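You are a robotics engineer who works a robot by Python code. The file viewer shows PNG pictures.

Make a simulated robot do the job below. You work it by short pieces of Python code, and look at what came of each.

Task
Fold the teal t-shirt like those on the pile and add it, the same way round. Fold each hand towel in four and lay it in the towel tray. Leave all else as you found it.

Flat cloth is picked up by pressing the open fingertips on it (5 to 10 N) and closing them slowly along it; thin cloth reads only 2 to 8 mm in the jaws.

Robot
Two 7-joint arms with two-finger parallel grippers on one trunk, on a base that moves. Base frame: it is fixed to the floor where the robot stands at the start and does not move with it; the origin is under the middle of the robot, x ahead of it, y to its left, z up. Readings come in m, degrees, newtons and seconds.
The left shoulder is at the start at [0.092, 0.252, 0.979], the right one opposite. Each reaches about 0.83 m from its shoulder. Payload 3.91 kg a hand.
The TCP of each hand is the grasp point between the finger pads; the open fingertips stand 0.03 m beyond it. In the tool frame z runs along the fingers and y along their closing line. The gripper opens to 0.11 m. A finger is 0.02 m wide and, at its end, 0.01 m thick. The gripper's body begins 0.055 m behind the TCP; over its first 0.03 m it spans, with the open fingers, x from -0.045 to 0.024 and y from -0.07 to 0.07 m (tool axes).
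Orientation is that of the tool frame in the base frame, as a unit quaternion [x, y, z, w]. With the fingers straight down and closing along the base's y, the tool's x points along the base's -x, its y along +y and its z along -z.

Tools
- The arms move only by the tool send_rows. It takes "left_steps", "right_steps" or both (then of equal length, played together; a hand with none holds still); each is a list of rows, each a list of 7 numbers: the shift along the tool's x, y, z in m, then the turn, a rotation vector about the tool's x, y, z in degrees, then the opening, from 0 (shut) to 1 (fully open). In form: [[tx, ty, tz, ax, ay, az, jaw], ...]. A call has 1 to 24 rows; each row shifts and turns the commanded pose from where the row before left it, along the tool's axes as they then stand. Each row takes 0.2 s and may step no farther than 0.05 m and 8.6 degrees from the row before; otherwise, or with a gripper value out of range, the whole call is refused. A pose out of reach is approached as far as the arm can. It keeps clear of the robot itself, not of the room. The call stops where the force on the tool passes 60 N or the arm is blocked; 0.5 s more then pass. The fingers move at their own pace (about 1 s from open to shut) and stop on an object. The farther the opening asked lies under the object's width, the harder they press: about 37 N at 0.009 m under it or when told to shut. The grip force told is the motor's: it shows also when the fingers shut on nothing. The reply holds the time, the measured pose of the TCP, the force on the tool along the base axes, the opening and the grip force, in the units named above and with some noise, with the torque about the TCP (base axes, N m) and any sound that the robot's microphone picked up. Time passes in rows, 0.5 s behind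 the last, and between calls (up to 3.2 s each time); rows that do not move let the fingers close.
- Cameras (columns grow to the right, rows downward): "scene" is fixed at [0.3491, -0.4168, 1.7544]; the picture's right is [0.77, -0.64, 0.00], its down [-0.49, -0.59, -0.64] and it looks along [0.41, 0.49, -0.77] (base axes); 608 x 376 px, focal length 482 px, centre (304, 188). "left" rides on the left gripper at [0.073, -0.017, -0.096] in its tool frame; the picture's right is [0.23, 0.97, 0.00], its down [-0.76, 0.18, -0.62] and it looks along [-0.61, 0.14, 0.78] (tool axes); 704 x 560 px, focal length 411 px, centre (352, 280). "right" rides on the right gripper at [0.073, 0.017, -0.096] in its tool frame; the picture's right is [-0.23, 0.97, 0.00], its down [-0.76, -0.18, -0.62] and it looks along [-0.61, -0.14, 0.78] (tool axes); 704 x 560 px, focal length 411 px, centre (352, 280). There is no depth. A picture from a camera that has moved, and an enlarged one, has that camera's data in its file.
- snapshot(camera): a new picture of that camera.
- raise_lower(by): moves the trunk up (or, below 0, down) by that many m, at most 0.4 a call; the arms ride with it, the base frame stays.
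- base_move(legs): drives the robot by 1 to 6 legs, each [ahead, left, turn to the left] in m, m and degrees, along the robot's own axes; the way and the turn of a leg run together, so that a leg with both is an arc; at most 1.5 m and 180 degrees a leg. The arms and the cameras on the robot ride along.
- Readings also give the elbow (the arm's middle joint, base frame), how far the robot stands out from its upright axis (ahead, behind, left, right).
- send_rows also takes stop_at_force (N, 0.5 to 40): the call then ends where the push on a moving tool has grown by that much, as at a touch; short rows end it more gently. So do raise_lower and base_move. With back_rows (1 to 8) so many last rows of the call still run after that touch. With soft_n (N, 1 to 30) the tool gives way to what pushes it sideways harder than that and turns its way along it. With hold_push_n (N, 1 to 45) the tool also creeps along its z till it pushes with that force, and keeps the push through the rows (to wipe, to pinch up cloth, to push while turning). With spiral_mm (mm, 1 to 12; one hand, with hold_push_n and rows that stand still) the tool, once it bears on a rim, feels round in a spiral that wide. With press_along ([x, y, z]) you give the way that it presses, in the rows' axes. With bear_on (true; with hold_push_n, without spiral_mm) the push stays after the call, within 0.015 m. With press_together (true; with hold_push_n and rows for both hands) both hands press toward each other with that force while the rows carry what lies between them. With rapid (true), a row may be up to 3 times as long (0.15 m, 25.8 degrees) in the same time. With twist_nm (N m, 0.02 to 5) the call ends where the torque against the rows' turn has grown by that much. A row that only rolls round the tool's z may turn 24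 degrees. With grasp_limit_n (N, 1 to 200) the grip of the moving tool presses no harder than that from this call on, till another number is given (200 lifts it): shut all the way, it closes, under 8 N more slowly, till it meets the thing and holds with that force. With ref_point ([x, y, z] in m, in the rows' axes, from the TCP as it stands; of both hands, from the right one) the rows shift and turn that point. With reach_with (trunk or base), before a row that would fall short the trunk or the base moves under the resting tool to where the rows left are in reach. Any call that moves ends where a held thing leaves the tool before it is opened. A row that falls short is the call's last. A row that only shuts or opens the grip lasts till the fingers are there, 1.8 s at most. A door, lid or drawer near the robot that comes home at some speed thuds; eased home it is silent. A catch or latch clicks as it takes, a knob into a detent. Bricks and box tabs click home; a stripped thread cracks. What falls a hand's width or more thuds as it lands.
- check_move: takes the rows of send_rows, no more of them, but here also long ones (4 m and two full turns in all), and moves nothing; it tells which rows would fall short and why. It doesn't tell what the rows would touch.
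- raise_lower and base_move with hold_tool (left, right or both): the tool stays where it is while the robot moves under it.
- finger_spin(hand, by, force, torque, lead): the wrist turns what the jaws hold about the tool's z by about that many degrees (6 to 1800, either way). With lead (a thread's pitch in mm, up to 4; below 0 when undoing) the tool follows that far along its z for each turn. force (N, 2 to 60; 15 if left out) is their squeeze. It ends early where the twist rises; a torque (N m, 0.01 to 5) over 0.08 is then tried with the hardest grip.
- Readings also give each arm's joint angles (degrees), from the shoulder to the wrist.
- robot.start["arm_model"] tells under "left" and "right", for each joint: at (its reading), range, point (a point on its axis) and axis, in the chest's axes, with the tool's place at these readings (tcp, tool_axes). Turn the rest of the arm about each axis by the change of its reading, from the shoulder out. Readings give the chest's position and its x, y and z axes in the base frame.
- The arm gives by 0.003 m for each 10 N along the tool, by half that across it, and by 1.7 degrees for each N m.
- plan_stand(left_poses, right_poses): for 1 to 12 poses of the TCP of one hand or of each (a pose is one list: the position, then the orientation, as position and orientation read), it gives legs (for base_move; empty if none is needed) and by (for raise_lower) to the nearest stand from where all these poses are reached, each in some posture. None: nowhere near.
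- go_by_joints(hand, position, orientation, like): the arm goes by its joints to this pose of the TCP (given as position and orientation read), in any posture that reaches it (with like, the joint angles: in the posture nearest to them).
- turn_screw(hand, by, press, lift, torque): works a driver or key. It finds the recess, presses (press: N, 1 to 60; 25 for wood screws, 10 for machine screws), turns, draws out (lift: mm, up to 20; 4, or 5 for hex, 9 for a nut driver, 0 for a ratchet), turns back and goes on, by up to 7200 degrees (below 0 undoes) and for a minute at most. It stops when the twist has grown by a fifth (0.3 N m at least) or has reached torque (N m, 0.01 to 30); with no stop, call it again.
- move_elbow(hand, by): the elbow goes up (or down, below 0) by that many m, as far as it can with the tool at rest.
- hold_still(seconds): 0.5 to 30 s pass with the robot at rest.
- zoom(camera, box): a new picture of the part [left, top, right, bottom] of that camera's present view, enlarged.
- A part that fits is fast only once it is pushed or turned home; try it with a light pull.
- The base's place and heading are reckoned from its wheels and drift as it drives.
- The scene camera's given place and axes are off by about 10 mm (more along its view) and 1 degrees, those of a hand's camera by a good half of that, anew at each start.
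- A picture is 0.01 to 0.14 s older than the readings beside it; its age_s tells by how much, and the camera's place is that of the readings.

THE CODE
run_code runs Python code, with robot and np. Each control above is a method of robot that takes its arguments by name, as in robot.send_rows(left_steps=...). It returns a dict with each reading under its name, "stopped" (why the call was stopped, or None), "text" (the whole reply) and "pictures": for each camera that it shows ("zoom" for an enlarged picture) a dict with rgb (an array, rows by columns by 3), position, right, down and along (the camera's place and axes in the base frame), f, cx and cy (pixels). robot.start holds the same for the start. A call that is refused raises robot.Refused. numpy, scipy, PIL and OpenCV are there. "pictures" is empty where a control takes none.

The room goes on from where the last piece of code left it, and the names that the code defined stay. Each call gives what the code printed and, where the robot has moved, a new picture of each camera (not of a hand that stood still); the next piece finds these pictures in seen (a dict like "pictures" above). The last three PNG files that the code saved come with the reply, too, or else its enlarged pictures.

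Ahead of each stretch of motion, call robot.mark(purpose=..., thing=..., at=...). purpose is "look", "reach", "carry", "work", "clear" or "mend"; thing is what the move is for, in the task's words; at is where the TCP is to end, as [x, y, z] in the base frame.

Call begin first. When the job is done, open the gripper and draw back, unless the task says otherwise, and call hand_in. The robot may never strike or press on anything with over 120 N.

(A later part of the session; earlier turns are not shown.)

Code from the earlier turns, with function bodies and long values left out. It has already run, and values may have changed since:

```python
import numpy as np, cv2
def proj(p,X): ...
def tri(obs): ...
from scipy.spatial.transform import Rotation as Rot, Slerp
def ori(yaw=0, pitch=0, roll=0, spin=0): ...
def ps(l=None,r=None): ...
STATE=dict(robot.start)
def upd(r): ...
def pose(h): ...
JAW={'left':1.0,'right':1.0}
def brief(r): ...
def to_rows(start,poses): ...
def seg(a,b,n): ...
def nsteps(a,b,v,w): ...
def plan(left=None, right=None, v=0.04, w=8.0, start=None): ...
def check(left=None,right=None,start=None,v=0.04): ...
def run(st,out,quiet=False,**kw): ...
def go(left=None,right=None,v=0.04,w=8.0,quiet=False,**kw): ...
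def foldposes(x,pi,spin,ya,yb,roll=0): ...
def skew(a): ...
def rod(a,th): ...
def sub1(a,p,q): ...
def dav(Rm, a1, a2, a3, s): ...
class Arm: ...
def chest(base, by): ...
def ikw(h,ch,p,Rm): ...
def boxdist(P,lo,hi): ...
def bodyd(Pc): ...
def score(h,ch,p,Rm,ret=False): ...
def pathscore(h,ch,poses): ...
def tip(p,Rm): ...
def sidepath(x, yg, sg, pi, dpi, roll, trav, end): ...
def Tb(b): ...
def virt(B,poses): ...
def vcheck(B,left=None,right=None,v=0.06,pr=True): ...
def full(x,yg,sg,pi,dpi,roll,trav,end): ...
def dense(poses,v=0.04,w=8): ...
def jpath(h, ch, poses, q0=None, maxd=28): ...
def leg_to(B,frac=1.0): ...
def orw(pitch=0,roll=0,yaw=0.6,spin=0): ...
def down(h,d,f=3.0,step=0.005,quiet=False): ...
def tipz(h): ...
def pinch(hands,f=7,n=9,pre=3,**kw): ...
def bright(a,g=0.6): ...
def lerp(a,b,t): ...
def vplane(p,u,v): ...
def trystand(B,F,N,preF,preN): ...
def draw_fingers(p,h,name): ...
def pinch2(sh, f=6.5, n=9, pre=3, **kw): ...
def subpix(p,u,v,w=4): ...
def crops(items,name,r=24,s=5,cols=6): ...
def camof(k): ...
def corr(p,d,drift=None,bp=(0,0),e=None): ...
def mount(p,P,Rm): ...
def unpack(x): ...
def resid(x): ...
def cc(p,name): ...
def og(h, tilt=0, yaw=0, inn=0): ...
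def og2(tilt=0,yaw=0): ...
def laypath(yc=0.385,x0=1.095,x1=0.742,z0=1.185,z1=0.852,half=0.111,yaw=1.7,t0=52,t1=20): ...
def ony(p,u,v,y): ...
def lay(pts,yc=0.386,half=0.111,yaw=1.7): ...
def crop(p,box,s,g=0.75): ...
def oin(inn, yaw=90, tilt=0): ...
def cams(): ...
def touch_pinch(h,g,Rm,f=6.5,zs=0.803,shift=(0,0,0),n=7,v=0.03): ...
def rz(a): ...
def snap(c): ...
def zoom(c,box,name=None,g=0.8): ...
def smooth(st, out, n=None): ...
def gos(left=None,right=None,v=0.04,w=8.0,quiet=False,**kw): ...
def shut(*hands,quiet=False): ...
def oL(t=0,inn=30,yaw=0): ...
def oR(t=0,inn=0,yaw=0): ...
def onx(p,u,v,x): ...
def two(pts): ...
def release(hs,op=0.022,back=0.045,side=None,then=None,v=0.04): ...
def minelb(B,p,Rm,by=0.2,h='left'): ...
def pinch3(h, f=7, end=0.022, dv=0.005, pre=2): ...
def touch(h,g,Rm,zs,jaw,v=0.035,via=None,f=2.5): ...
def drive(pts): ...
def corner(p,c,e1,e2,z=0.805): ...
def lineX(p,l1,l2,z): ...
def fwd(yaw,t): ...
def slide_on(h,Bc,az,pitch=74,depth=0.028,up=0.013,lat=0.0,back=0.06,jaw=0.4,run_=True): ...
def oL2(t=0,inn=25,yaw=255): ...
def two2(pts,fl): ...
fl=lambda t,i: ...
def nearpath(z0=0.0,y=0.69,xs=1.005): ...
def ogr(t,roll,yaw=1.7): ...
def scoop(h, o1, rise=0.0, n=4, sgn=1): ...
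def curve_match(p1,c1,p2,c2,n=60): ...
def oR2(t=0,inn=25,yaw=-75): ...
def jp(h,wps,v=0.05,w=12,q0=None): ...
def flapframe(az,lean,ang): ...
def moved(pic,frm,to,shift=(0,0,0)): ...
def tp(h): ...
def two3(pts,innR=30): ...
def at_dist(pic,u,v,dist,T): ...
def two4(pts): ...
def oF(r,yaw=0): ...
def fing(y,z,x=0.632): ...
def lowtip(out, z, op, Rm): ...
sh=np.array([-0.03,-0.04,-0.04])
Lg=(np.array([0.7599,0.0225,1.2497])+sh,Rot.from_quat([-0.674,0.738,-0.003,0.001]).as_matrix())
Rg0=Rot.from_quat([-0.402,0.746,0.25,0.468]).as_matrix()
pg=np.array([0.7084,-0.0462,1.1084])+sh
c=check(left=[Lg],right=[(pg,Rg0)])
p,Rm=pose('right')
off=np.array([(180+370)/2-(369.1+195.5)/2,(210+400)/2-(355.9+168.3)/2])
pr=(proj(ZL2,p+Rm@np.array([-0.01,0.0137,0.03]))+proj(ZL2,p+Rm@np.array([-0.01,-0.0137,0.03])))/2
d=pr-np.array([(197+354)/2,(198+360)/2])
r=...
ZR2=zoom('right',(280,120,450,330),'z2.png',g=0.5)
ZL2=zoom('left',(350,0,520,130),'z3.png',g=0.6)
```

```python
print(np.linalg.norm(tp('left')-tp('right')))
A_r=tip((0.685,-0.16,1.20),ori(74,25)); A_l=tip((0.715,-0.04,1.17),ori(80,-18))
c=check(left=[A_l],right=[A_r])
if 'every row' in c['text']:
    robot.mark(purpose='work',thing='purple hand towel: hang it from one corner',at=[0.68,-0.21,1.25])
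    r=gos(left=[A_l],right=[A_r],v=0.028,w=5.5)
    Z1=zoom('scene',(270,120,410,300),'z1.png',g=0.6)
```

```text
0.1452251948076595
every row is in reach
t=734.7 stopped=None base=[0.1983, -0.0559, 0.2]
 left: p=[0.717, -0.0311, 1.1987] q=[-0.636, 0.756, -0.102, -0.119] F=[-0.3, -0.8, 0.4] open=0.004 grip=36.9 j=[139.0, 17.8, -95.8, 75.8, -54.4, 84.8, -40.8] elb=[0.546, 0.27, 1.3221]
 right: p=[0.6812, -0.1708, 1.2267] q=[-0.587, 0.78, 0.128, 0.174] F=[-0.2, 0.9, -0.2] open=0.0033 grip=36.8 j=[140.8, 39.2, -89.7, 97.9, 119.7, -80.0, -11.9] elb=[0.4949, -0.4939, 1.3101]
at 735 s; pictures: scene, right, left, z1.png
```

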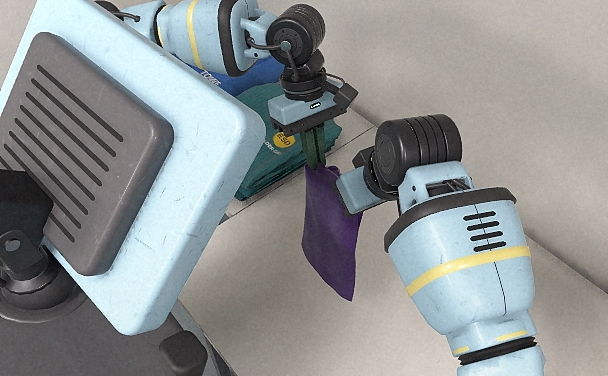

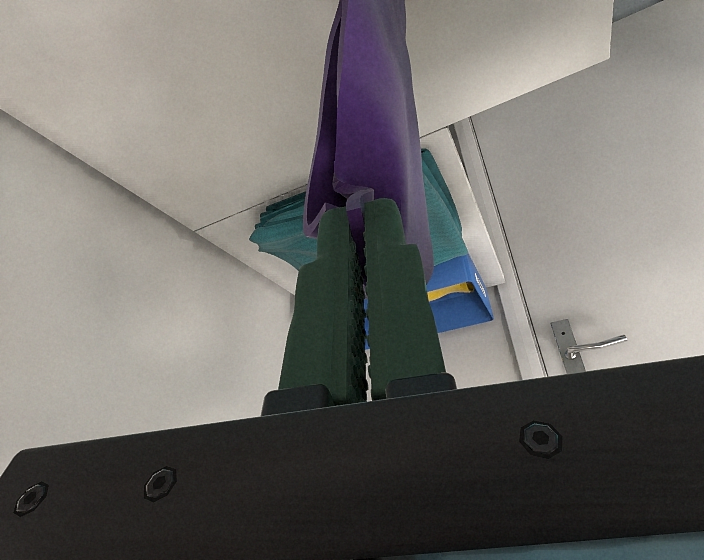

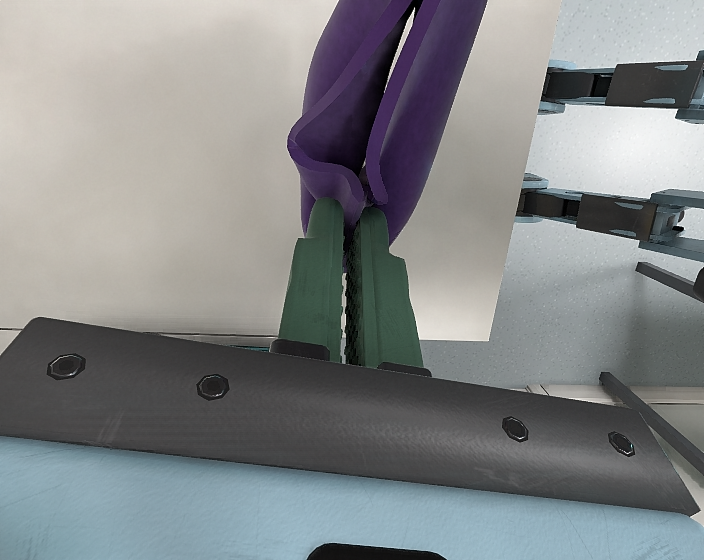

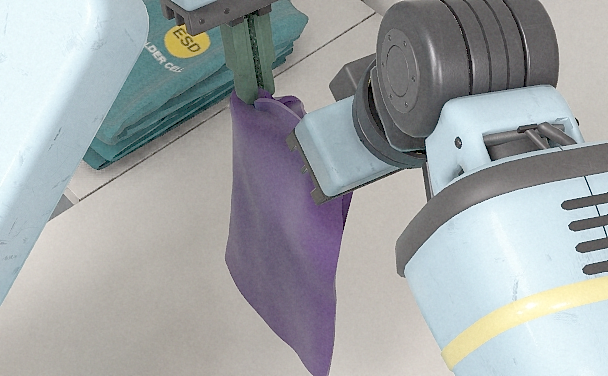

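```python
pl,Rl=pose('left'); d=tp('left')-tp('right'); d/=np.linalg.norm(d)
robot.mark(purpose='mend',thing='purple hand towel: tug the nipped corner free',at=[float(x) for x in pl+0.026*d])
r=go(left=[(pl+0.028*d,Rl)],v=0.005,stop_at_force=12)
```

```text
t=737.1 stopped=stopped in row 6 (left hand): the force on the tool changed by as much as was asked; the commanded pose now lies on the row's line, as far along as the tool got base=[0.1983, -0.0559, 0.2]
 left: p=[0.7215, -0.0114, 1.1946] q=[-0.634, 0.756, -0.106, -0.124] F=[-1.6, -5.3, 2.2] open=0.0042 grip=37.1 j=[138.6, 20.7, -96.7, 77.1, -54.0, 84.5, -43.0] elb=[0.543, 0.286, 1.3189]
 right: p=[0.6814, -0.1665, 1.2242] q=[-0.588, 0.779, 0.13, 0.175] F=[0.6, 5.1, -2.0] open=0.0033 grip=36.8 j=[140.2, 38.8, -89.8, 98.1, 119.4, -79.3, -11.8] elb=[0.4969, -0.493, 1.3091]
at 737 s; pictures: scene, right, left
```

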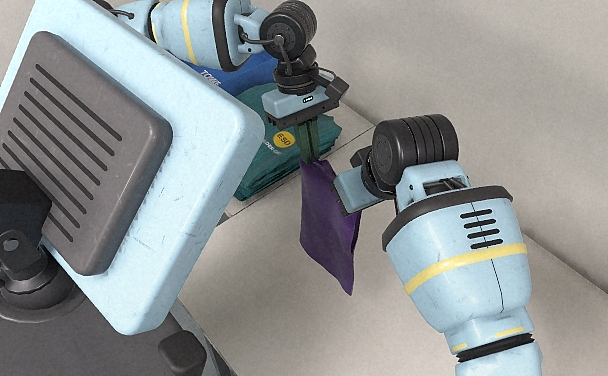

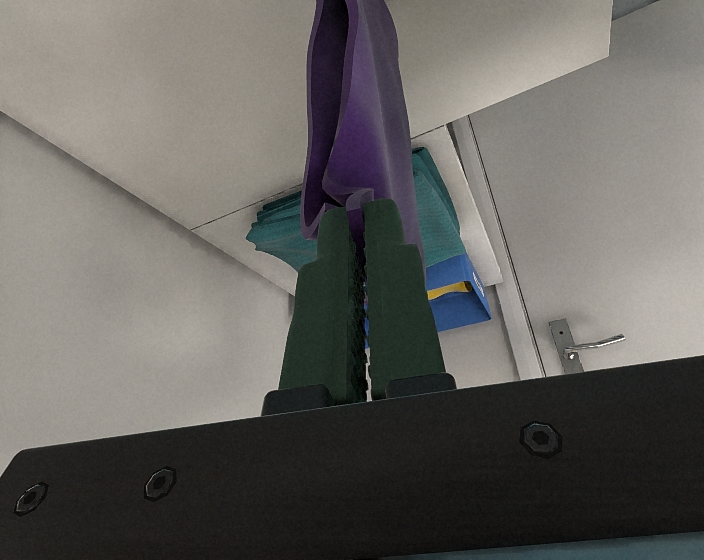

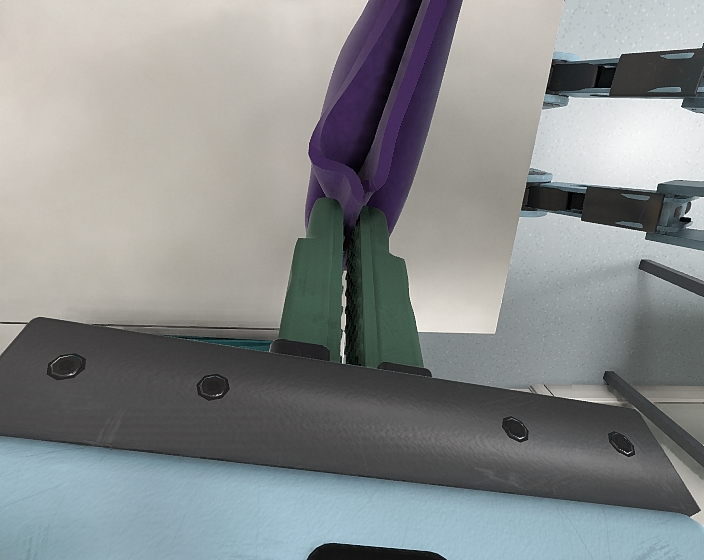

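```python
T=np.array([0.68,-0.19,1.23]); dy=np.array([np.cos(np.radians(80)),np.sin(np.radians(80)),0])
def Mpt(a,r=0.122): return T+r*(np.sin(np.radians(a))*dy+[0,0,-np.cos(np.radians(a))])
Wr=[tip((0.683,-0.175,1.215),ori(78,8)),tip(T,ori(80,-10))]
Wl=[tip(Mpt(60)+[0.003,0.015,-0.015],ori(80,-40)),tip(Mpt(35),ori(80,-62))]
back=tip(Mpt(35)+0.06*dy+[0,0,0.025],ori(80,-66))
c=check(left=Wl+[back],right=Wr+Wr[-1:])
if 'every row' in c['text']:
    robot.mark(purpose='mend',thing='purple hand towel: free the nipped corner',at=[float(x) for x in back[0]])
    r=gos(left=Wl,right=Wr,v=0.025,w=5,quiet=True)
    r=upd(robot.send_rows(left_steps=[[0,0,0,0,0,0,0.33]])); JAW['left']=0.33
    r=gos(left=[back],v=0.02)
    upd(robot.hold_still(seconds=1.5))
    Z1=zoom('scene',(260,120,400,300),'z1.png',g=0.6)
```

```text
every row is in reach
t=743.6 stopped=None base=[0.1983, -0.0559, 0.2]
 left: p=[0.7073, -0.0355, 1.1678] q=[-0.541, 0.641, -0.35, -0.416] F=[-0.5, -0.4, 0.4] open=0.0361 grip=0.0 j=[112.0, 35.5, -78.3, 90.9, -39.9, 56.1, -55.4] elb=[0.5408, 0.366, 1.184]
 right: p=[0.6809, -0.1873, 1.2606] q=[-0.64, 0.763, -0.055, -0.065] F=[-0.1, 0.2, -0.2] open=0.0033 grip=37.4 j=[148.9, 20.8, -97.6, 78.8, 118.8, -111.2, -22.0] elb=[0.512, -0.3982, 1.3681]
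at 745 s; pictures: scene, right, left, z1.png
```

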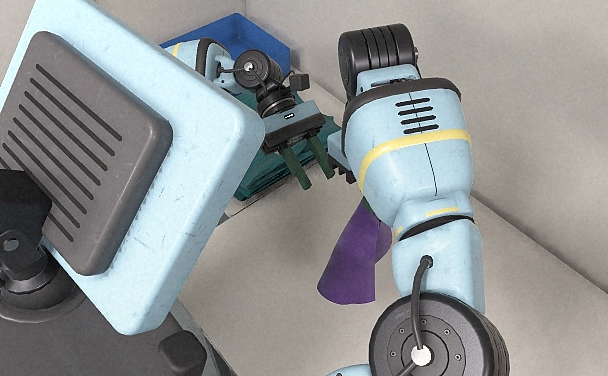

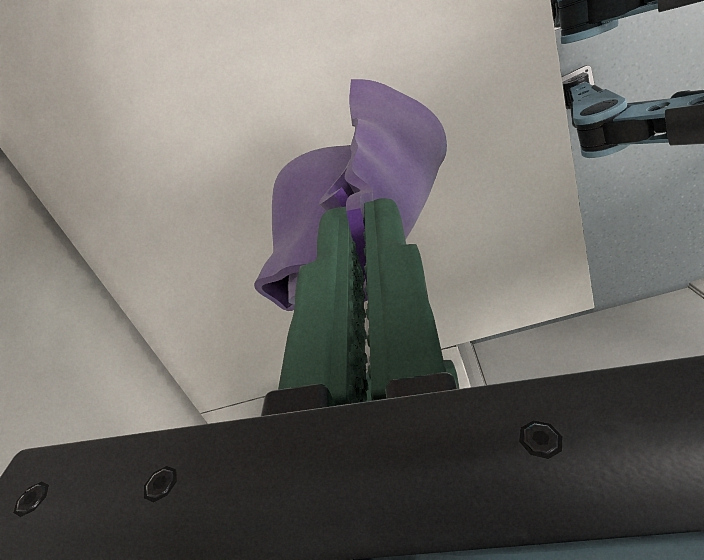

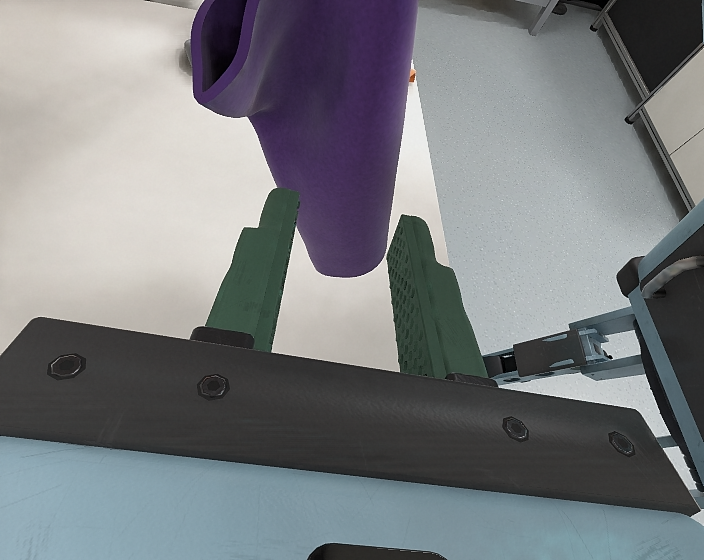

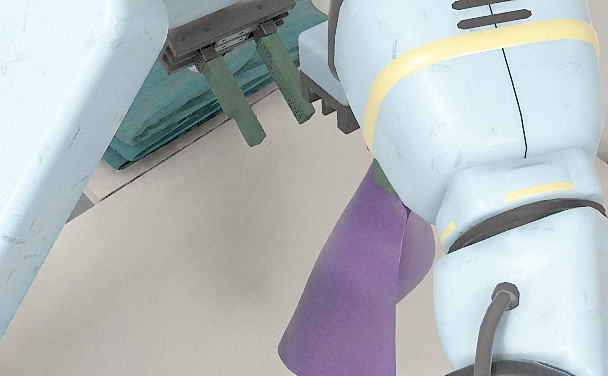

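```python
L1=snap('left'); R1=snap('right'); ZL=zoom('left',(150,0,320,135),'z2.png',g=0.55); ZR=zoom('right',(230,140,400,330),'z3.png',g=0.55)
for a,b in [((203,103),(256,288)),((203,103),(290,308)),((195,60),(275,280)),((243,60),(290,305))]: print(tri([(L1,*a),(R1,*b)]))
```

```text
(array([ 0.769, -0.146,  1.135]), [array([-15.8,  -9.3]), array([11.5, -3.8])])
(array([ 0.76 , -0.129,  1.145]), [array([0.7, 0.3]), array([-0.4,  0.2])])
(array([ 0.761, -0.152,  1.147]), [array([8. , 4.4]), array([-5.5,  2.2])])
(array([ 0.746, -0.14 ,  1.163]), [array([-8.1, -4.8]), array([ 5.9, -1.9])])
at 749 s; pictures: z2.png, z3.png
```

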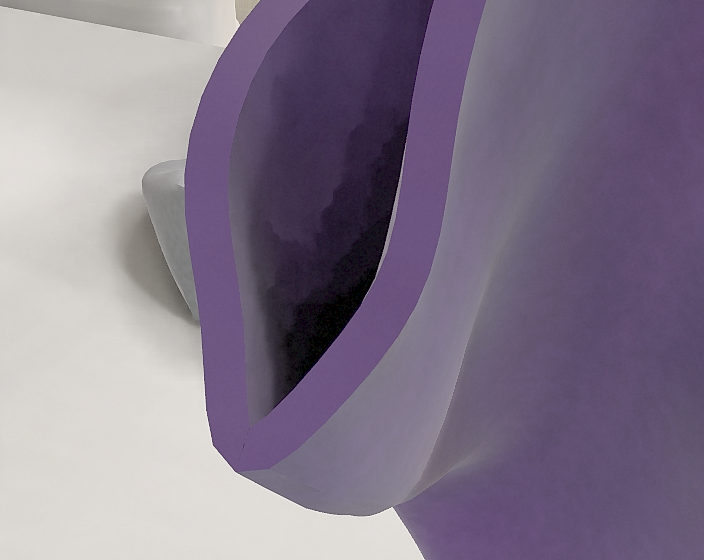

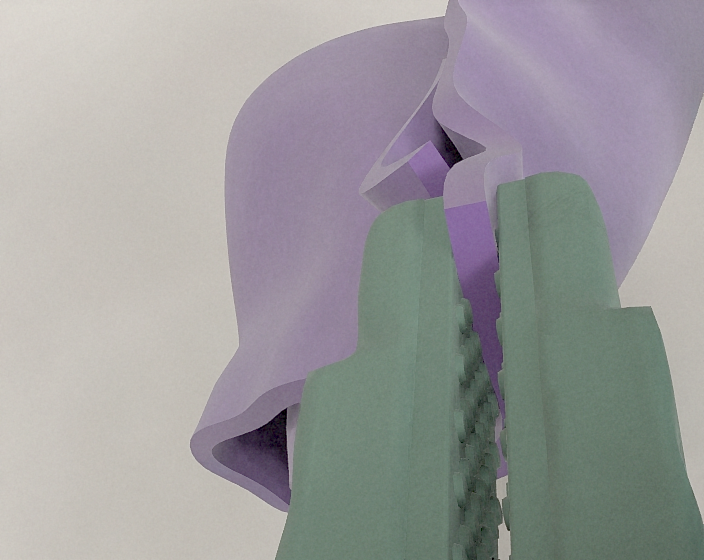

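```python
ZR=zoom('right',(300,60,460,220),'z3.png',g=0.55); Z1=zoom('scene',(305,230,400,320),'z1.png',g=0.55)
S=snap('scene')
print(tri([(R1,351,80),(S,374,302)]))
```

```text
(array([ 0.675, -0.228,  1.057]), [array([5.7, 4.4]), array([2.9, 0.9])])
at 750 s; pictures: z3.png, z1.png
```

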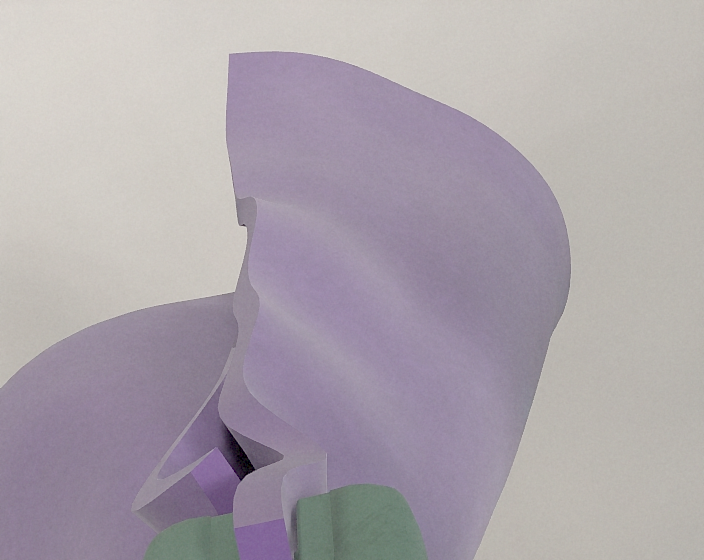

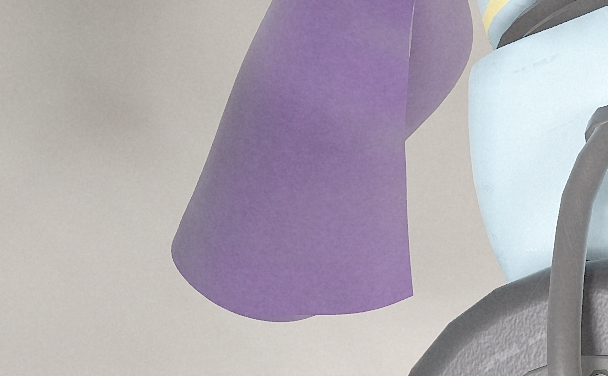

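```python
Wr=[tip((0.68,-0.185,1.25),ori(140,-8)),tip((0.68,-0.18,1.275),ori(200,-6))]
Wl=[tip((0.69,-0.02,1.10),ori(92,-88)),tip((0.68,-0.065,1.05),ori(105,-112))]
c=check(left=Wl+[tip((0.71,-0.19,1.09),ori(105,-126))],right=Wr+Wr[-1:])
jp('left',Wl+[tip((0.71,-0.19,1.09),ori(105,-126))],q0=np.array(STATE['left_joint angles']))
```

```text
every row is in reach
score 0.05536774058815397
[123.  35. -94.  90. -25.  52. -66.] [0.53 0.37 1.23 0.74 0.13 1.25]
[ 125.   40. -104.   96.   -9.   42.  -81.] [0.52 0.39 1.23 0.72 0.16 1.2 ]
[ 117.   46. -100.  101.   -4.   36.  -90.] [0.5  0.41 1.19 0.7  0.18 1.15]
[ 108.   50.  -96.  105.    4.   33. -103.] [0.48 0.43 1.16 0.68 0.2  1.11]
[  94.   48.  -88.  107.   12.   28. -118.] [0.48 0.43 1.11 0.66 0.18 1.06]
[  82.   45.  -80.  107.   23.   27. -136.] [0.47 0.41 1.05 0.64 0.16 1.01]
[  66.   39.  -68.  105.   21.   27. -143.] [0.45 0.38 0.99 0.63 0.13 0.97]
[  66.   30.  -67.  100.   22.   28. -147.] [0.47 0.34 0.97 0.64 0.08 0.96]
[  66.   21.  -65.   93.   21.   30. -149.] [0.48 0.29 0.96 0.65 0.03 0.96]
[  69.   12.  -67.   84.   27.   34. -155.] [ 0.5   0.24  0.96  0.66 -0.02  0.96]
at 750 s; pictures: scene
```

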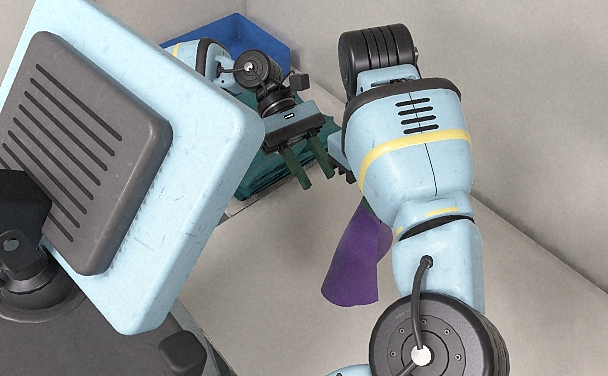

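```python
robot.mark(purpose='reach',thing='lower corner of the purple hand towel',at=[0.70,-0.165,1.07])
r=gos(left=[Wl[0]+(0.42,),Wl[1]+(0.42,)],right=Wr,v=0.03,w=5.6)
upd(robot.hold_still(seconds=1.5))
Z1=zoom('scene',(260,150,400,320),'z1.png',g=0.6)
```

```text
t=757.1 stopped=None base=[0.1983, -0.0559, 0.2]
 left: p=[0.673, -0.0386, 1.0387] q=[0.441, -0.342, 0.659, 0.503] F=[-0.2, -0.2, 0.4] open=0.0451 grip=0.1 j=[49.8, 30.1, -45.2, 105.4, -24.5, 27.7, -106.7] elb=[0.409, 0.3448, 0.924]
 right: p=[0.6776, -0.1808, 1.3044] q=[0.984, 0.172, 0.052, -0.007] F=[-0.4, 0.0, 0.0] open=0.0033 grip=36.8 j=[147.2, 25.1, -85.5, 80.3, 115.4, -108.5, -138.7] elb=[0.5077, -0.421, 1.36]
at 759 s; pictures: scene, right, left, z1.png
```

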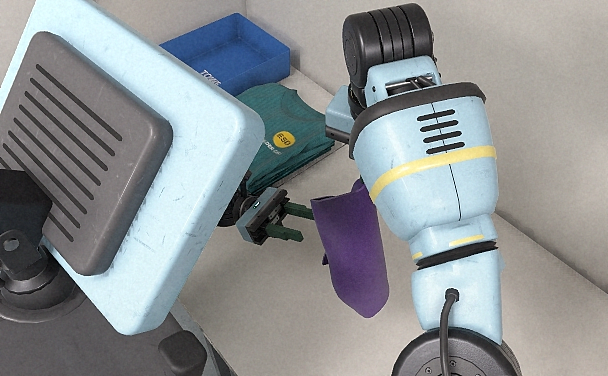

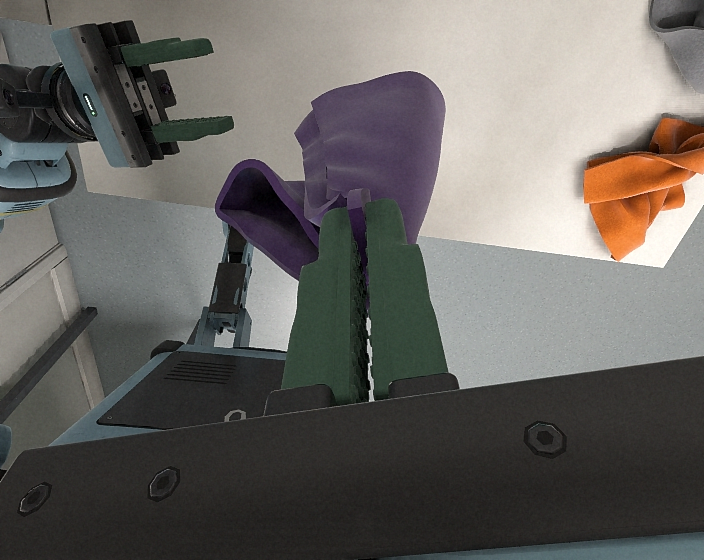

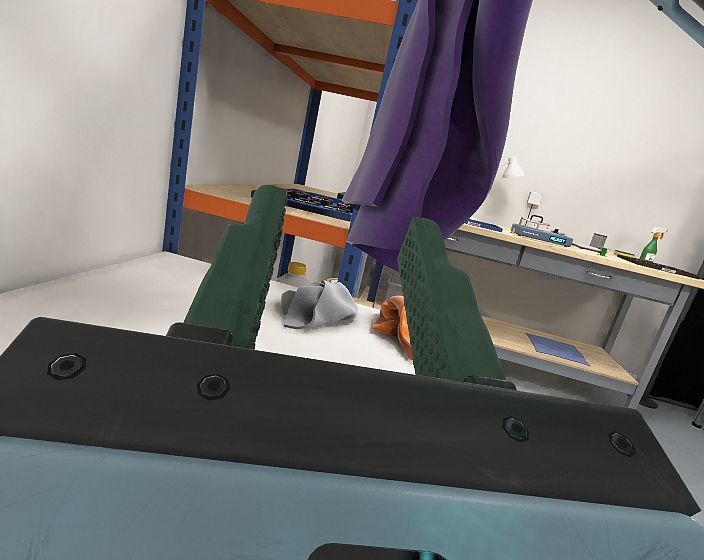

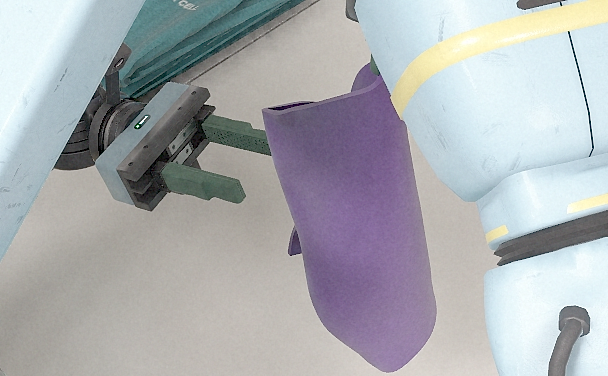

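```python
L1=snap('left'); R1=snap('right'); ZL=zoom('left',(320,40,540,290),'z2.png',g=0.45); ZR=zoom('right',(260,60,460,240),'z3.png',g=0.45)
for a,b in [((378,205),(295,133)),((378,205),(311,102)),((345,200),(311,102)),((348,243),(311,102))]: print(tri([(L1,*a),(R1,*b)]))
print(tri([(L1,378,205),(Z1,290,254)]))
```

```text
(array([ 0.667, -0.126,  1.058]), [array([18.6, -0.3]), array([ -0.4, -12.5])])
(array([ 0.679, -0.138,  1.054]), [array([-4.1, -0.2]), array([0.1, 3. ])])
(array([ 0.688, -0.137,  1.055]), [array([12.5,  0.6]), array([-0.9, -9.4])])
(array([ 0.683, -0.135,  1.032]), [array([9.8, 0.5]), array([-0.6, -7. ])])
(array([ 0.667, -0.118,  1.053]), [array([14.4, 11. ]), array([ 7.8, -8.7])])
at 759 s; pictures: z2.png, z3.png
```

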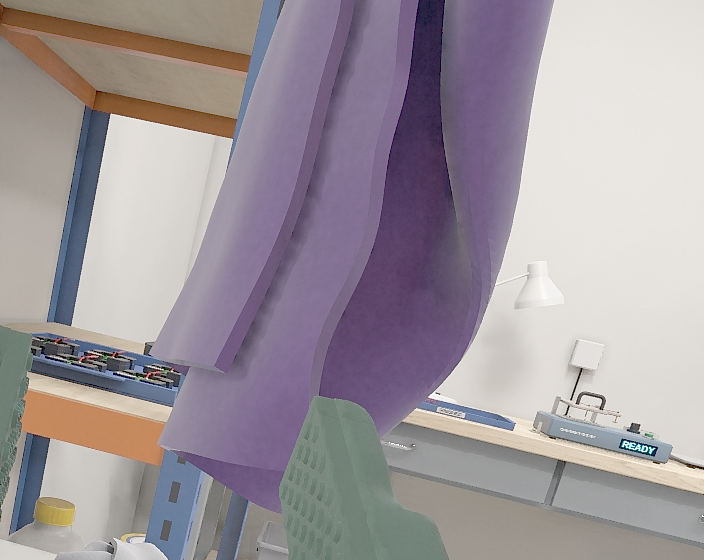

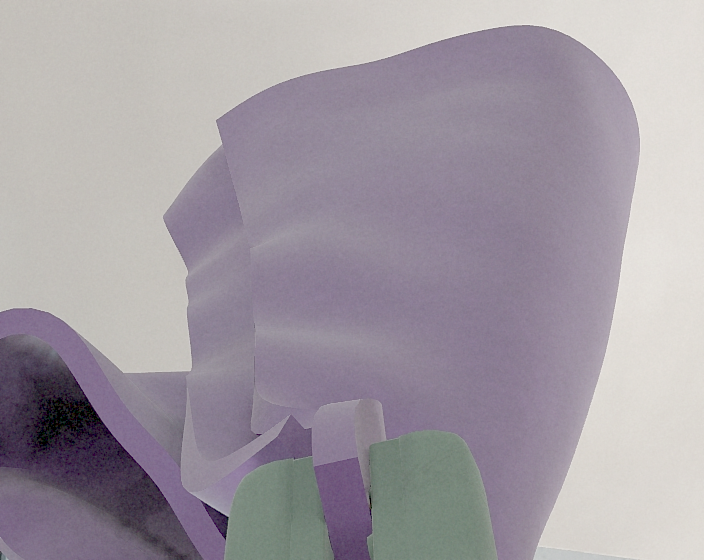

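```python
Cc=np.array([0.664,-0.120,1.06]); Rg=ori(122,-119)
pre=tip(Cc-0.04*Rg[:,2],Rg); fin=tip(Cc+0.028*Rg[:,2],Rg)
pr_,Rr_=pose('right')
c=check(left=[pre,fin],right=[(pr_+[0,0,0.03],Rr_)]*2)
if 'every row' in c['text']:
    r=gos(left=[pre+(0.42,)],right=[(pr_+[0,0,0.03],Rr_)],v=0.02,w=4)
    upd(robot.hold_still(seconds=1.0))
    L2=snap('left'); R2=snap('right'); ZL2=zoom('left',(250,60,500,330),'z2.png',g=0.45); ZR2=zoom('right',(200,60,420,240),'z3.png',g=0.45)
```

```text
every row is in reach
t=761.4 stopped=None base=[0.1983, -0.0559, 0.2]
 left: p=[0.6311, -0.0673, 1.0252] q=[0.444, -0.246, 0.752, 0.421] F=[-0.3, -0.4, 0.0] open=0.0451 grip=0.2 j=[30.1, 16.5, -37.8, 113.9, -31.3, 16.7, -123.7] elb=[0.32, 0.2738, 0.8601]
 right: p=[0.6778, -0.1805, 1.3351] q=[0.984, 0.171, 0.052, -0.007] F=[-0.2, 0.0, -0.2] open=0.0033 grip=37.5 j=[150.1, 22.6, -85.6, 74.1, 116.6, -111.5, -141.3] elb=[0.5032, -0.4069, 1.375]
at 762 s; pictures: scene, right, left, z2.png, z3.png
```

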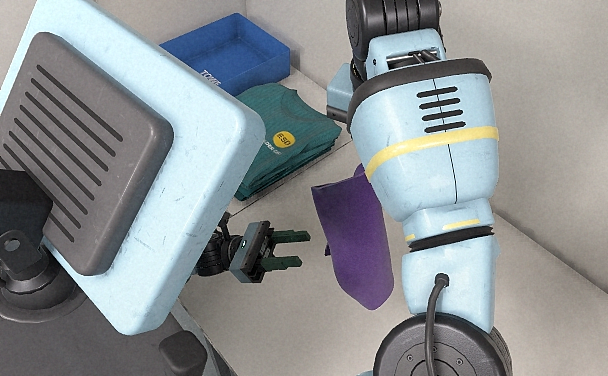

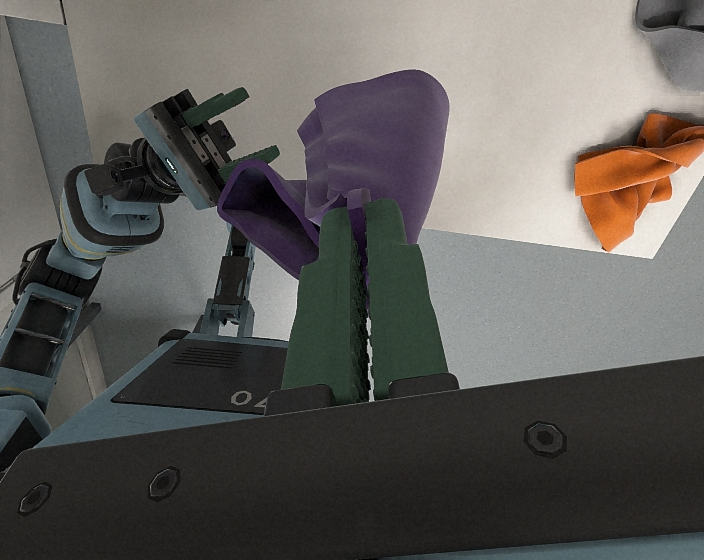

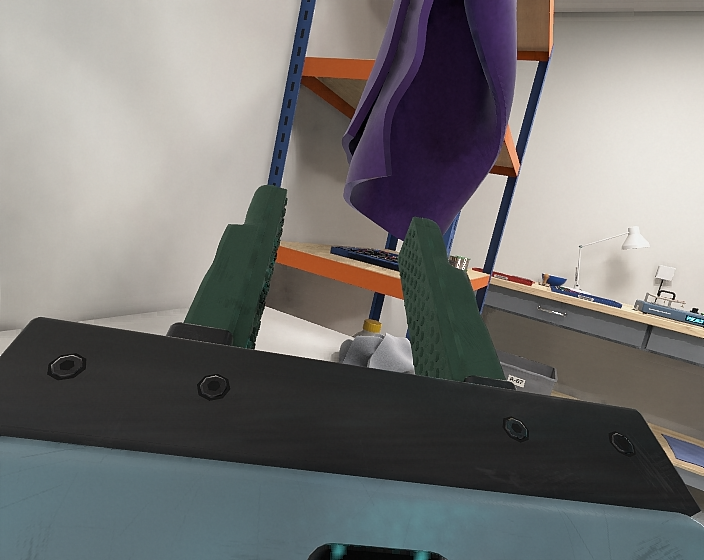

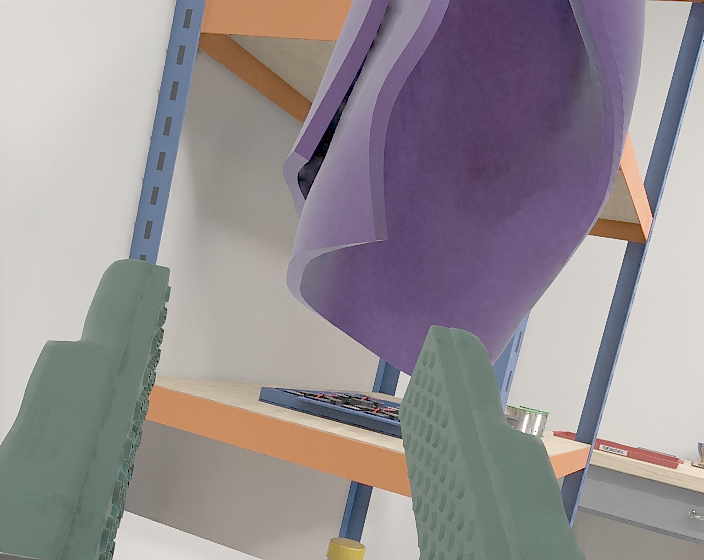

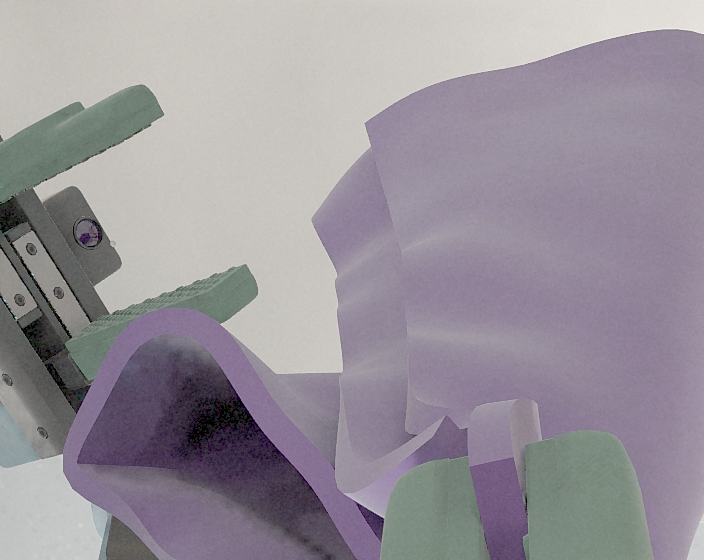

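```python
p,Rm=pose('left')
for a,b in [((380,241),(313,220)),((300,155),(366,123)),((310,255),(368,150))]:
    X,e=tri([(ZL2,*a),(ZR2,*b)]); print(X,Rm.T@(X-p),e)
print(proj(ZR2,p+Rm@np.array([0.01,0.0226,0.03])),proj(ZR2,p+Rm@np.array([0.01,-0.0226,0.03])))
X,e=tri([(ZL2,300,155),(moved(ZL,pose('left'),pose('left'),(0,0,0.0307)),226,370)]); print('D by left only',X,Rm.T@(X-p),e)
```

```text
[ 0.65  -0.126  1.065] [0.005 0.015 0.072] [array([-13.8,  -0.2]), array([ 2.9, 11.1])]
[ 0.681 -0.141  1.084] [ 0.008 -0.003  0.107] [array([-10.5,  -1.1]), array([ 3.7, 10.5])]
[ 0.671 -0.14   1.061] [-0.009  0.004  0.089] [array([-6.6, -0.5]), array([2., 6.])]
[223.    298.469] [140.414 153.269]
D by left only [ 0.679 -0.144  1.085] [ 0.007 -0.001  0.108] [array([-1. ,  1.1]), array([ 1.1, -1. ])]
at 762 s; pictures: none, as the robot has not moved
```

```python
p,Rm=pose('left'); w1=p+Rm@np.array([0.003,0.009,0.03]); w2=p+Rm@np.array([0.003,0.008,0.066])
c=check(left=[(w1,Rm),(w2,Rm)])
if 'every row' in c['text']:
    r=go(left=[(w1,Rm,0.42),(w2,Rm,0.38)],v=0.012,quiet=True); shut('left')
    ZL2=zoom('left',(250,90,480,330),'z2.png',g=0.45); ZR2=zoom('right',(200,60,420,240),'z3.png',g=0.45)
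```

```text
every row is in reach
t=765.1 stopped=None base=[0.1983, -0.0559, 0.2]
 left: p=[0.6538, -0.119, 1.0603] q=[0.445, -0.247, 0.751, 0.421] F=[-0.4, -0.4, 0.1] open=0.0029 grip=37.1 j=[39.5, 10.9, -43.6, 110.3, -33.3, 8.5, -121.4] elb=[0.371, 0.24, 0.869]
 right: p=[0.6777, -0.1806, 1.335] q=[0.984, 0.171, 0.052, -0.007] F=[-0.3, 0.1, -0.2] open=0.0033 grip=36.9 j=[150.1, 22.6, -85.5, 74.1, 116.6, -111.5, -141.3] elb=[0.5032, -0.4069, 1.375]
at 765 s; pictures: scene, left, z2.png, z3.png
```

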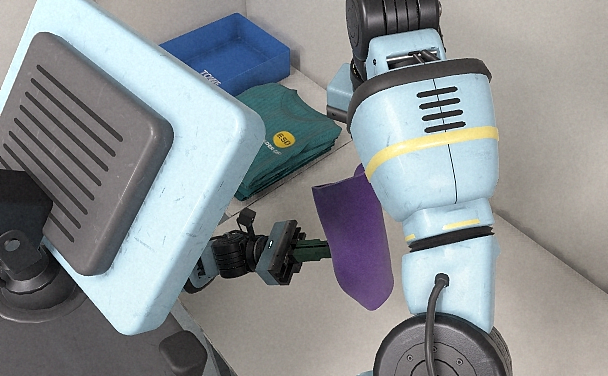

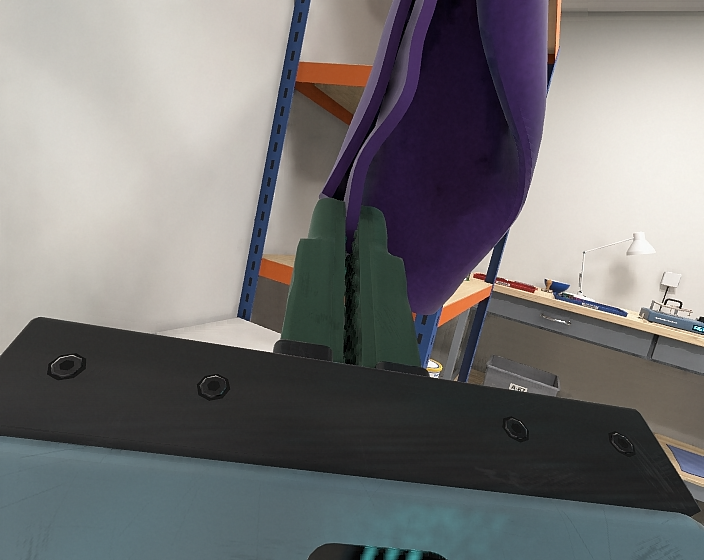

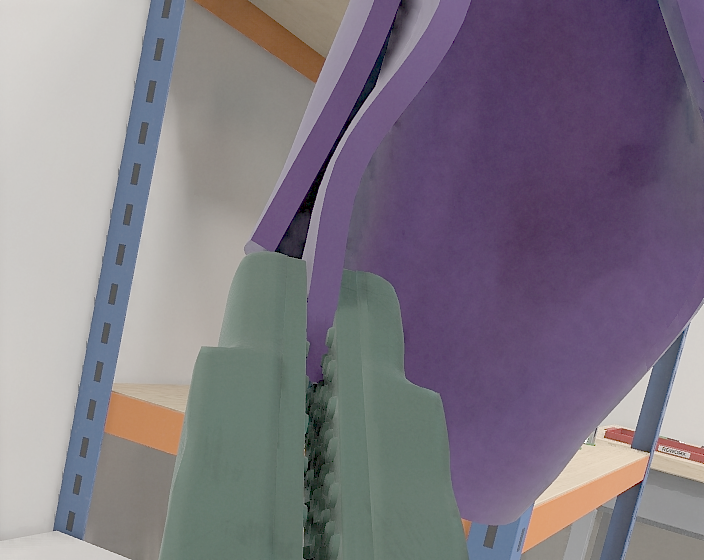

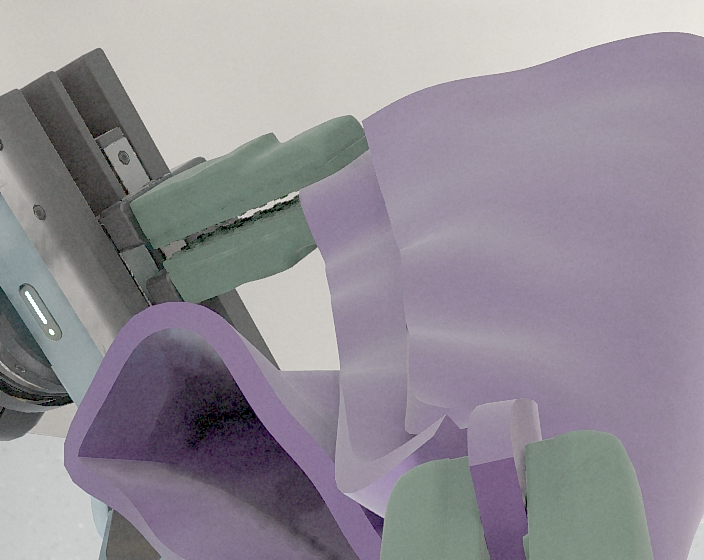

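```python
Wl=[tip((0.675,-0.07,1.12),ori(118,-90)),tip((0.68,0.0,1.19),ori(118,-55)),tip((0.70,0.03,1.24),ori(135,-20))]
Wr=[tip((0.69,-0.19,1.27),ori(175,-2)),tip((0.70,-0.185,1.22),ori(140,4)),tip((0.70,-0.125,1.12),ori(100,22))]
Hl=tip((0.73,0.03,1.23),ori(220,0)); Pr=tip((0.66,-0.17,0.99),ori(65,72))
c=check(left=Wl+[Hl],right=Wr+[Pr])
if 'every row' in c['text']:
    robot.mark(purpose='work',thing='purple hand towel: hang it from one corner',at=[float(x) for x in Hl[0]])
    r=gos(left=Wl,right=Wr,v=0.033,w=5.6,quiet=True)
    r=upd(robot.send_rows(right_steps=[[0,0,0,0,0,0,0.45]])); JAW['right']=0.45
    r=gos(left=[Hl],right=[Pr],v=0.033,w=5.6)
    upd(robot.hold_still(seconds=2.0))
    Z1=zoom('scene',(240,100,400,320),'z1.png',g=0.6)
```

```text
every row is in reach
t=779.4 stopped=None base=[0.1983, -0.0559, 0.2]
 left: p=[0.7297, 0.0305, 1.2601] q=[0.94, 0.342, 0.001, 0.0] F=[-0.4, -0.1, -0.1] open=0.0024 grip=37.3 j=[150.2, 13.0, -105.8, 64.6, 125.8, -100.6, -90.1] elb=[0.518, 0.2431, 1.377]
 right: p=[0.6484, -0.1949, 0.9995] q=[-0.438, 0.68, 0.316, 0.496] F=[-0.9, 0.4, 0.6] open=0.0495 grip=0.1 j=[98.0, 67.4, -97.4, 125.5, 117.8, -6.7, -46.2] elb=[0.401, -0.6031, 1.138]
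at 782 s; pictures: scene, right, left, z1.png
```

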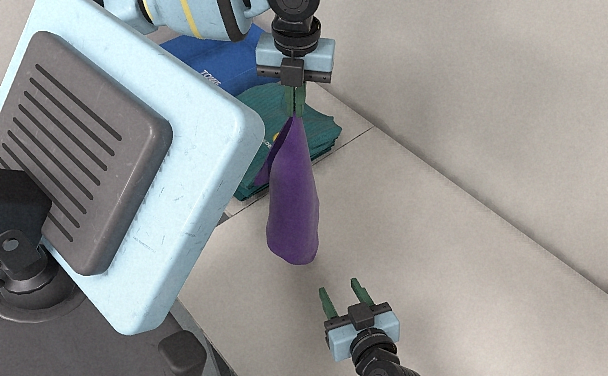

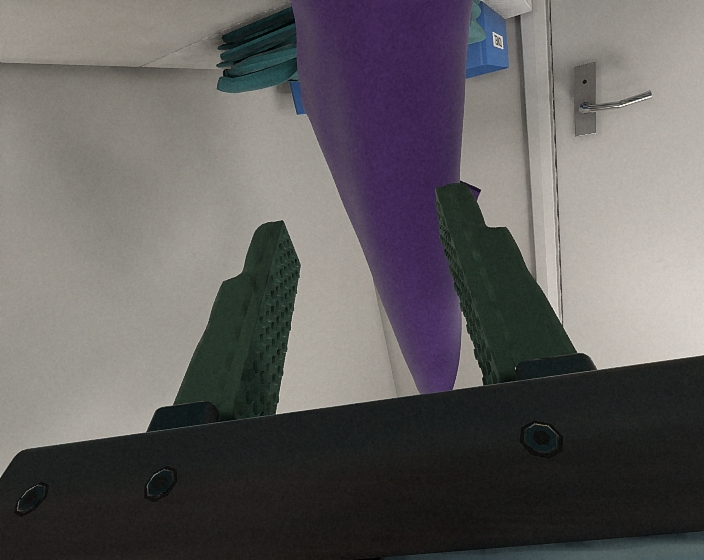

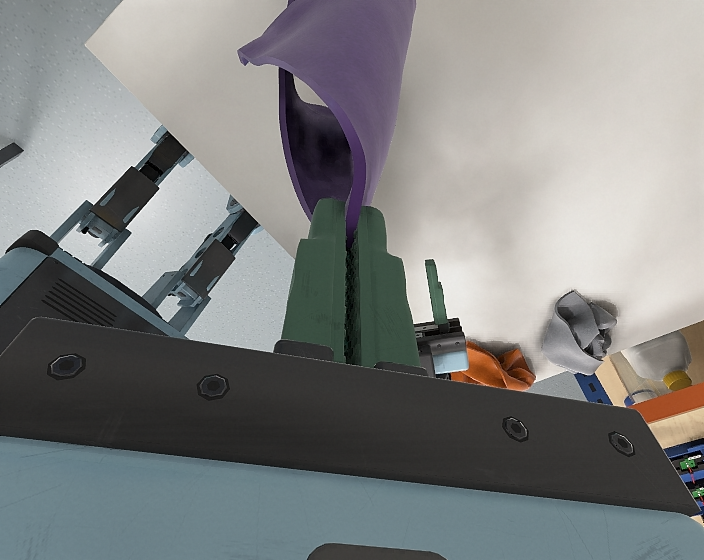

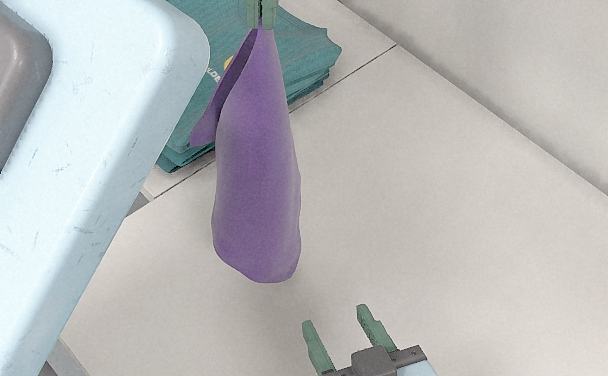

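```python
Wl=[tip((0.73,0.03,1.235),ori(310,0)),tip((0.73,0.03,1.24),ori(400,0))]
Pr=tip((0.655,-0.15,0.955),ori(65,72))
c=check(left=Wl,right=[Pr,Pr])
if 'every row' in c['text']:
    robot.mark(purpose='reach',thing='second corner of the purple hand towel',at=[0.70,-0.02,0.95])
    r=gos(left=Wl,right=[tip((0.657,-0.16,0.972),ori(65,72)),Pr],v=0.033,w=5.6)
    upd(robot.hold_still(seconds=2.0))
    Z1=zoom('scene',(240,100,400,320),'z1.png',g=0.6)
```

```text
every row is in reach
t=797.2 stopped=None base=[0.1983, -0.0559, 0.2]
 left: p=[0.7302, 0.0304, 1.2699] q=[-0.342, 0.94, 0.002, -0.001] F=[-0.7, -0.3, -0.2] open=0.0024 grip=36.8 j=[154.6, 10.6, -113.6, 62.3, 132.7, -98.7, 86.0] elb=[0.5061, 0.2309, 1.3951]
 right: p=[0.6427, -0.1763, 0.9646] q=[-0.432, 0.684, 0.316, 0.496] F=[-1.2, 0.4, 0.4] open=0.0495 grip=0.1 j=[98.3, 63.0, -104.8, 124.2, 113.4, 0.7, -44.4] elb=[0.4209, -0.5911, 1.1299]
at 799 s; pictures: scene, right, left, z1.png
```

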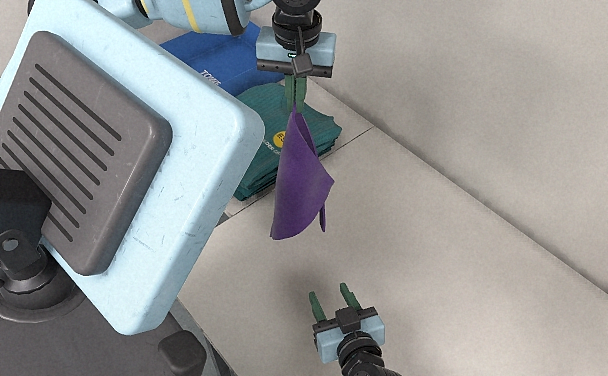

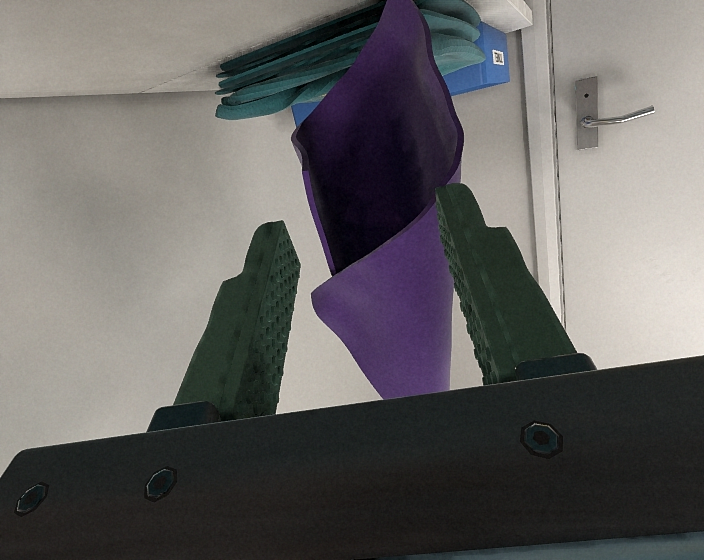

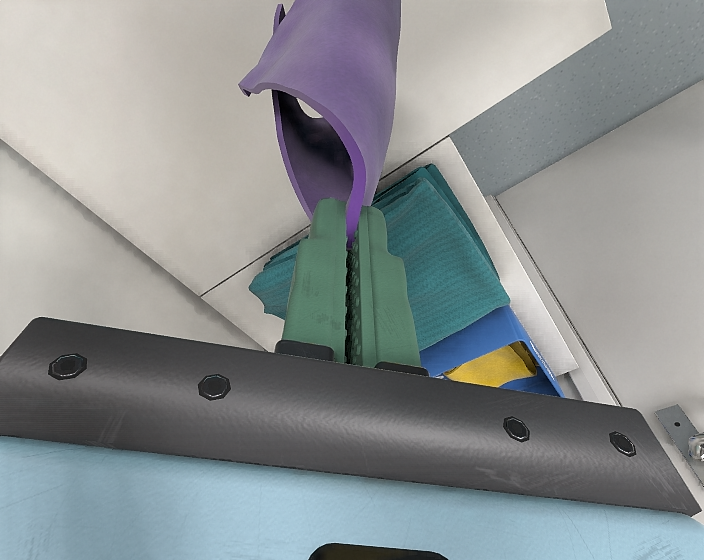

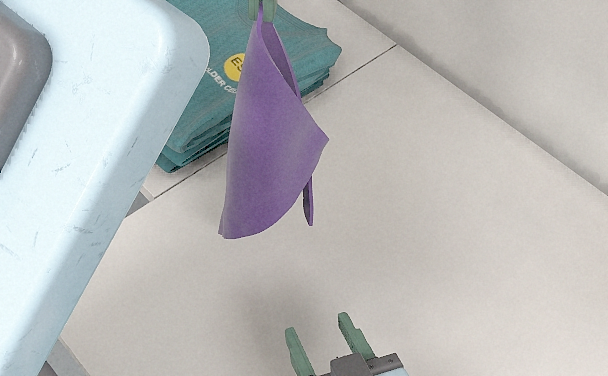

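```python
L1=snap('left'); R1=snap('right'); ZR=zoom('right',(260,100,400,300),'z2.png',g=0.5); ZL=zoom('left',(230,0,340,110),'z3.png',g=0.6)
Bc,e=tri([(L1,280,5),(R1,305,170),(Z1,310,225)]); print(Bc,e,np.linalg.norm(Bc-tp('left')))
print(tri([(L1,280,5),(R1,305,170)]),tri([(R1,305,170),(Z1,310,225)]))
print('short corner',tri([(L1,241,90),(R1,312,295)]))
```

```text
[ 0.754 -0.032  0.946] [array([ 3.2, 13. ]), array([12.5,  4.6]), array([8.3, 8.8])] 0.3015807426268798
(array([ 0.752, -0.042,  0.94 ]), [array([-2.8, -0. ]), array([ 3.4, -1.4])]) (array([ 0.763, -0.018,  0.941]), [array([10.4, -3.7]), array([ 6.7, -0.5])])
short corner (array([ 0.796, -0.019,  1.043]), [array([-3.8, -0.4]), array([ 2.9, -1.5])])
at 799 s; pictures: z2.png, z3.png
```

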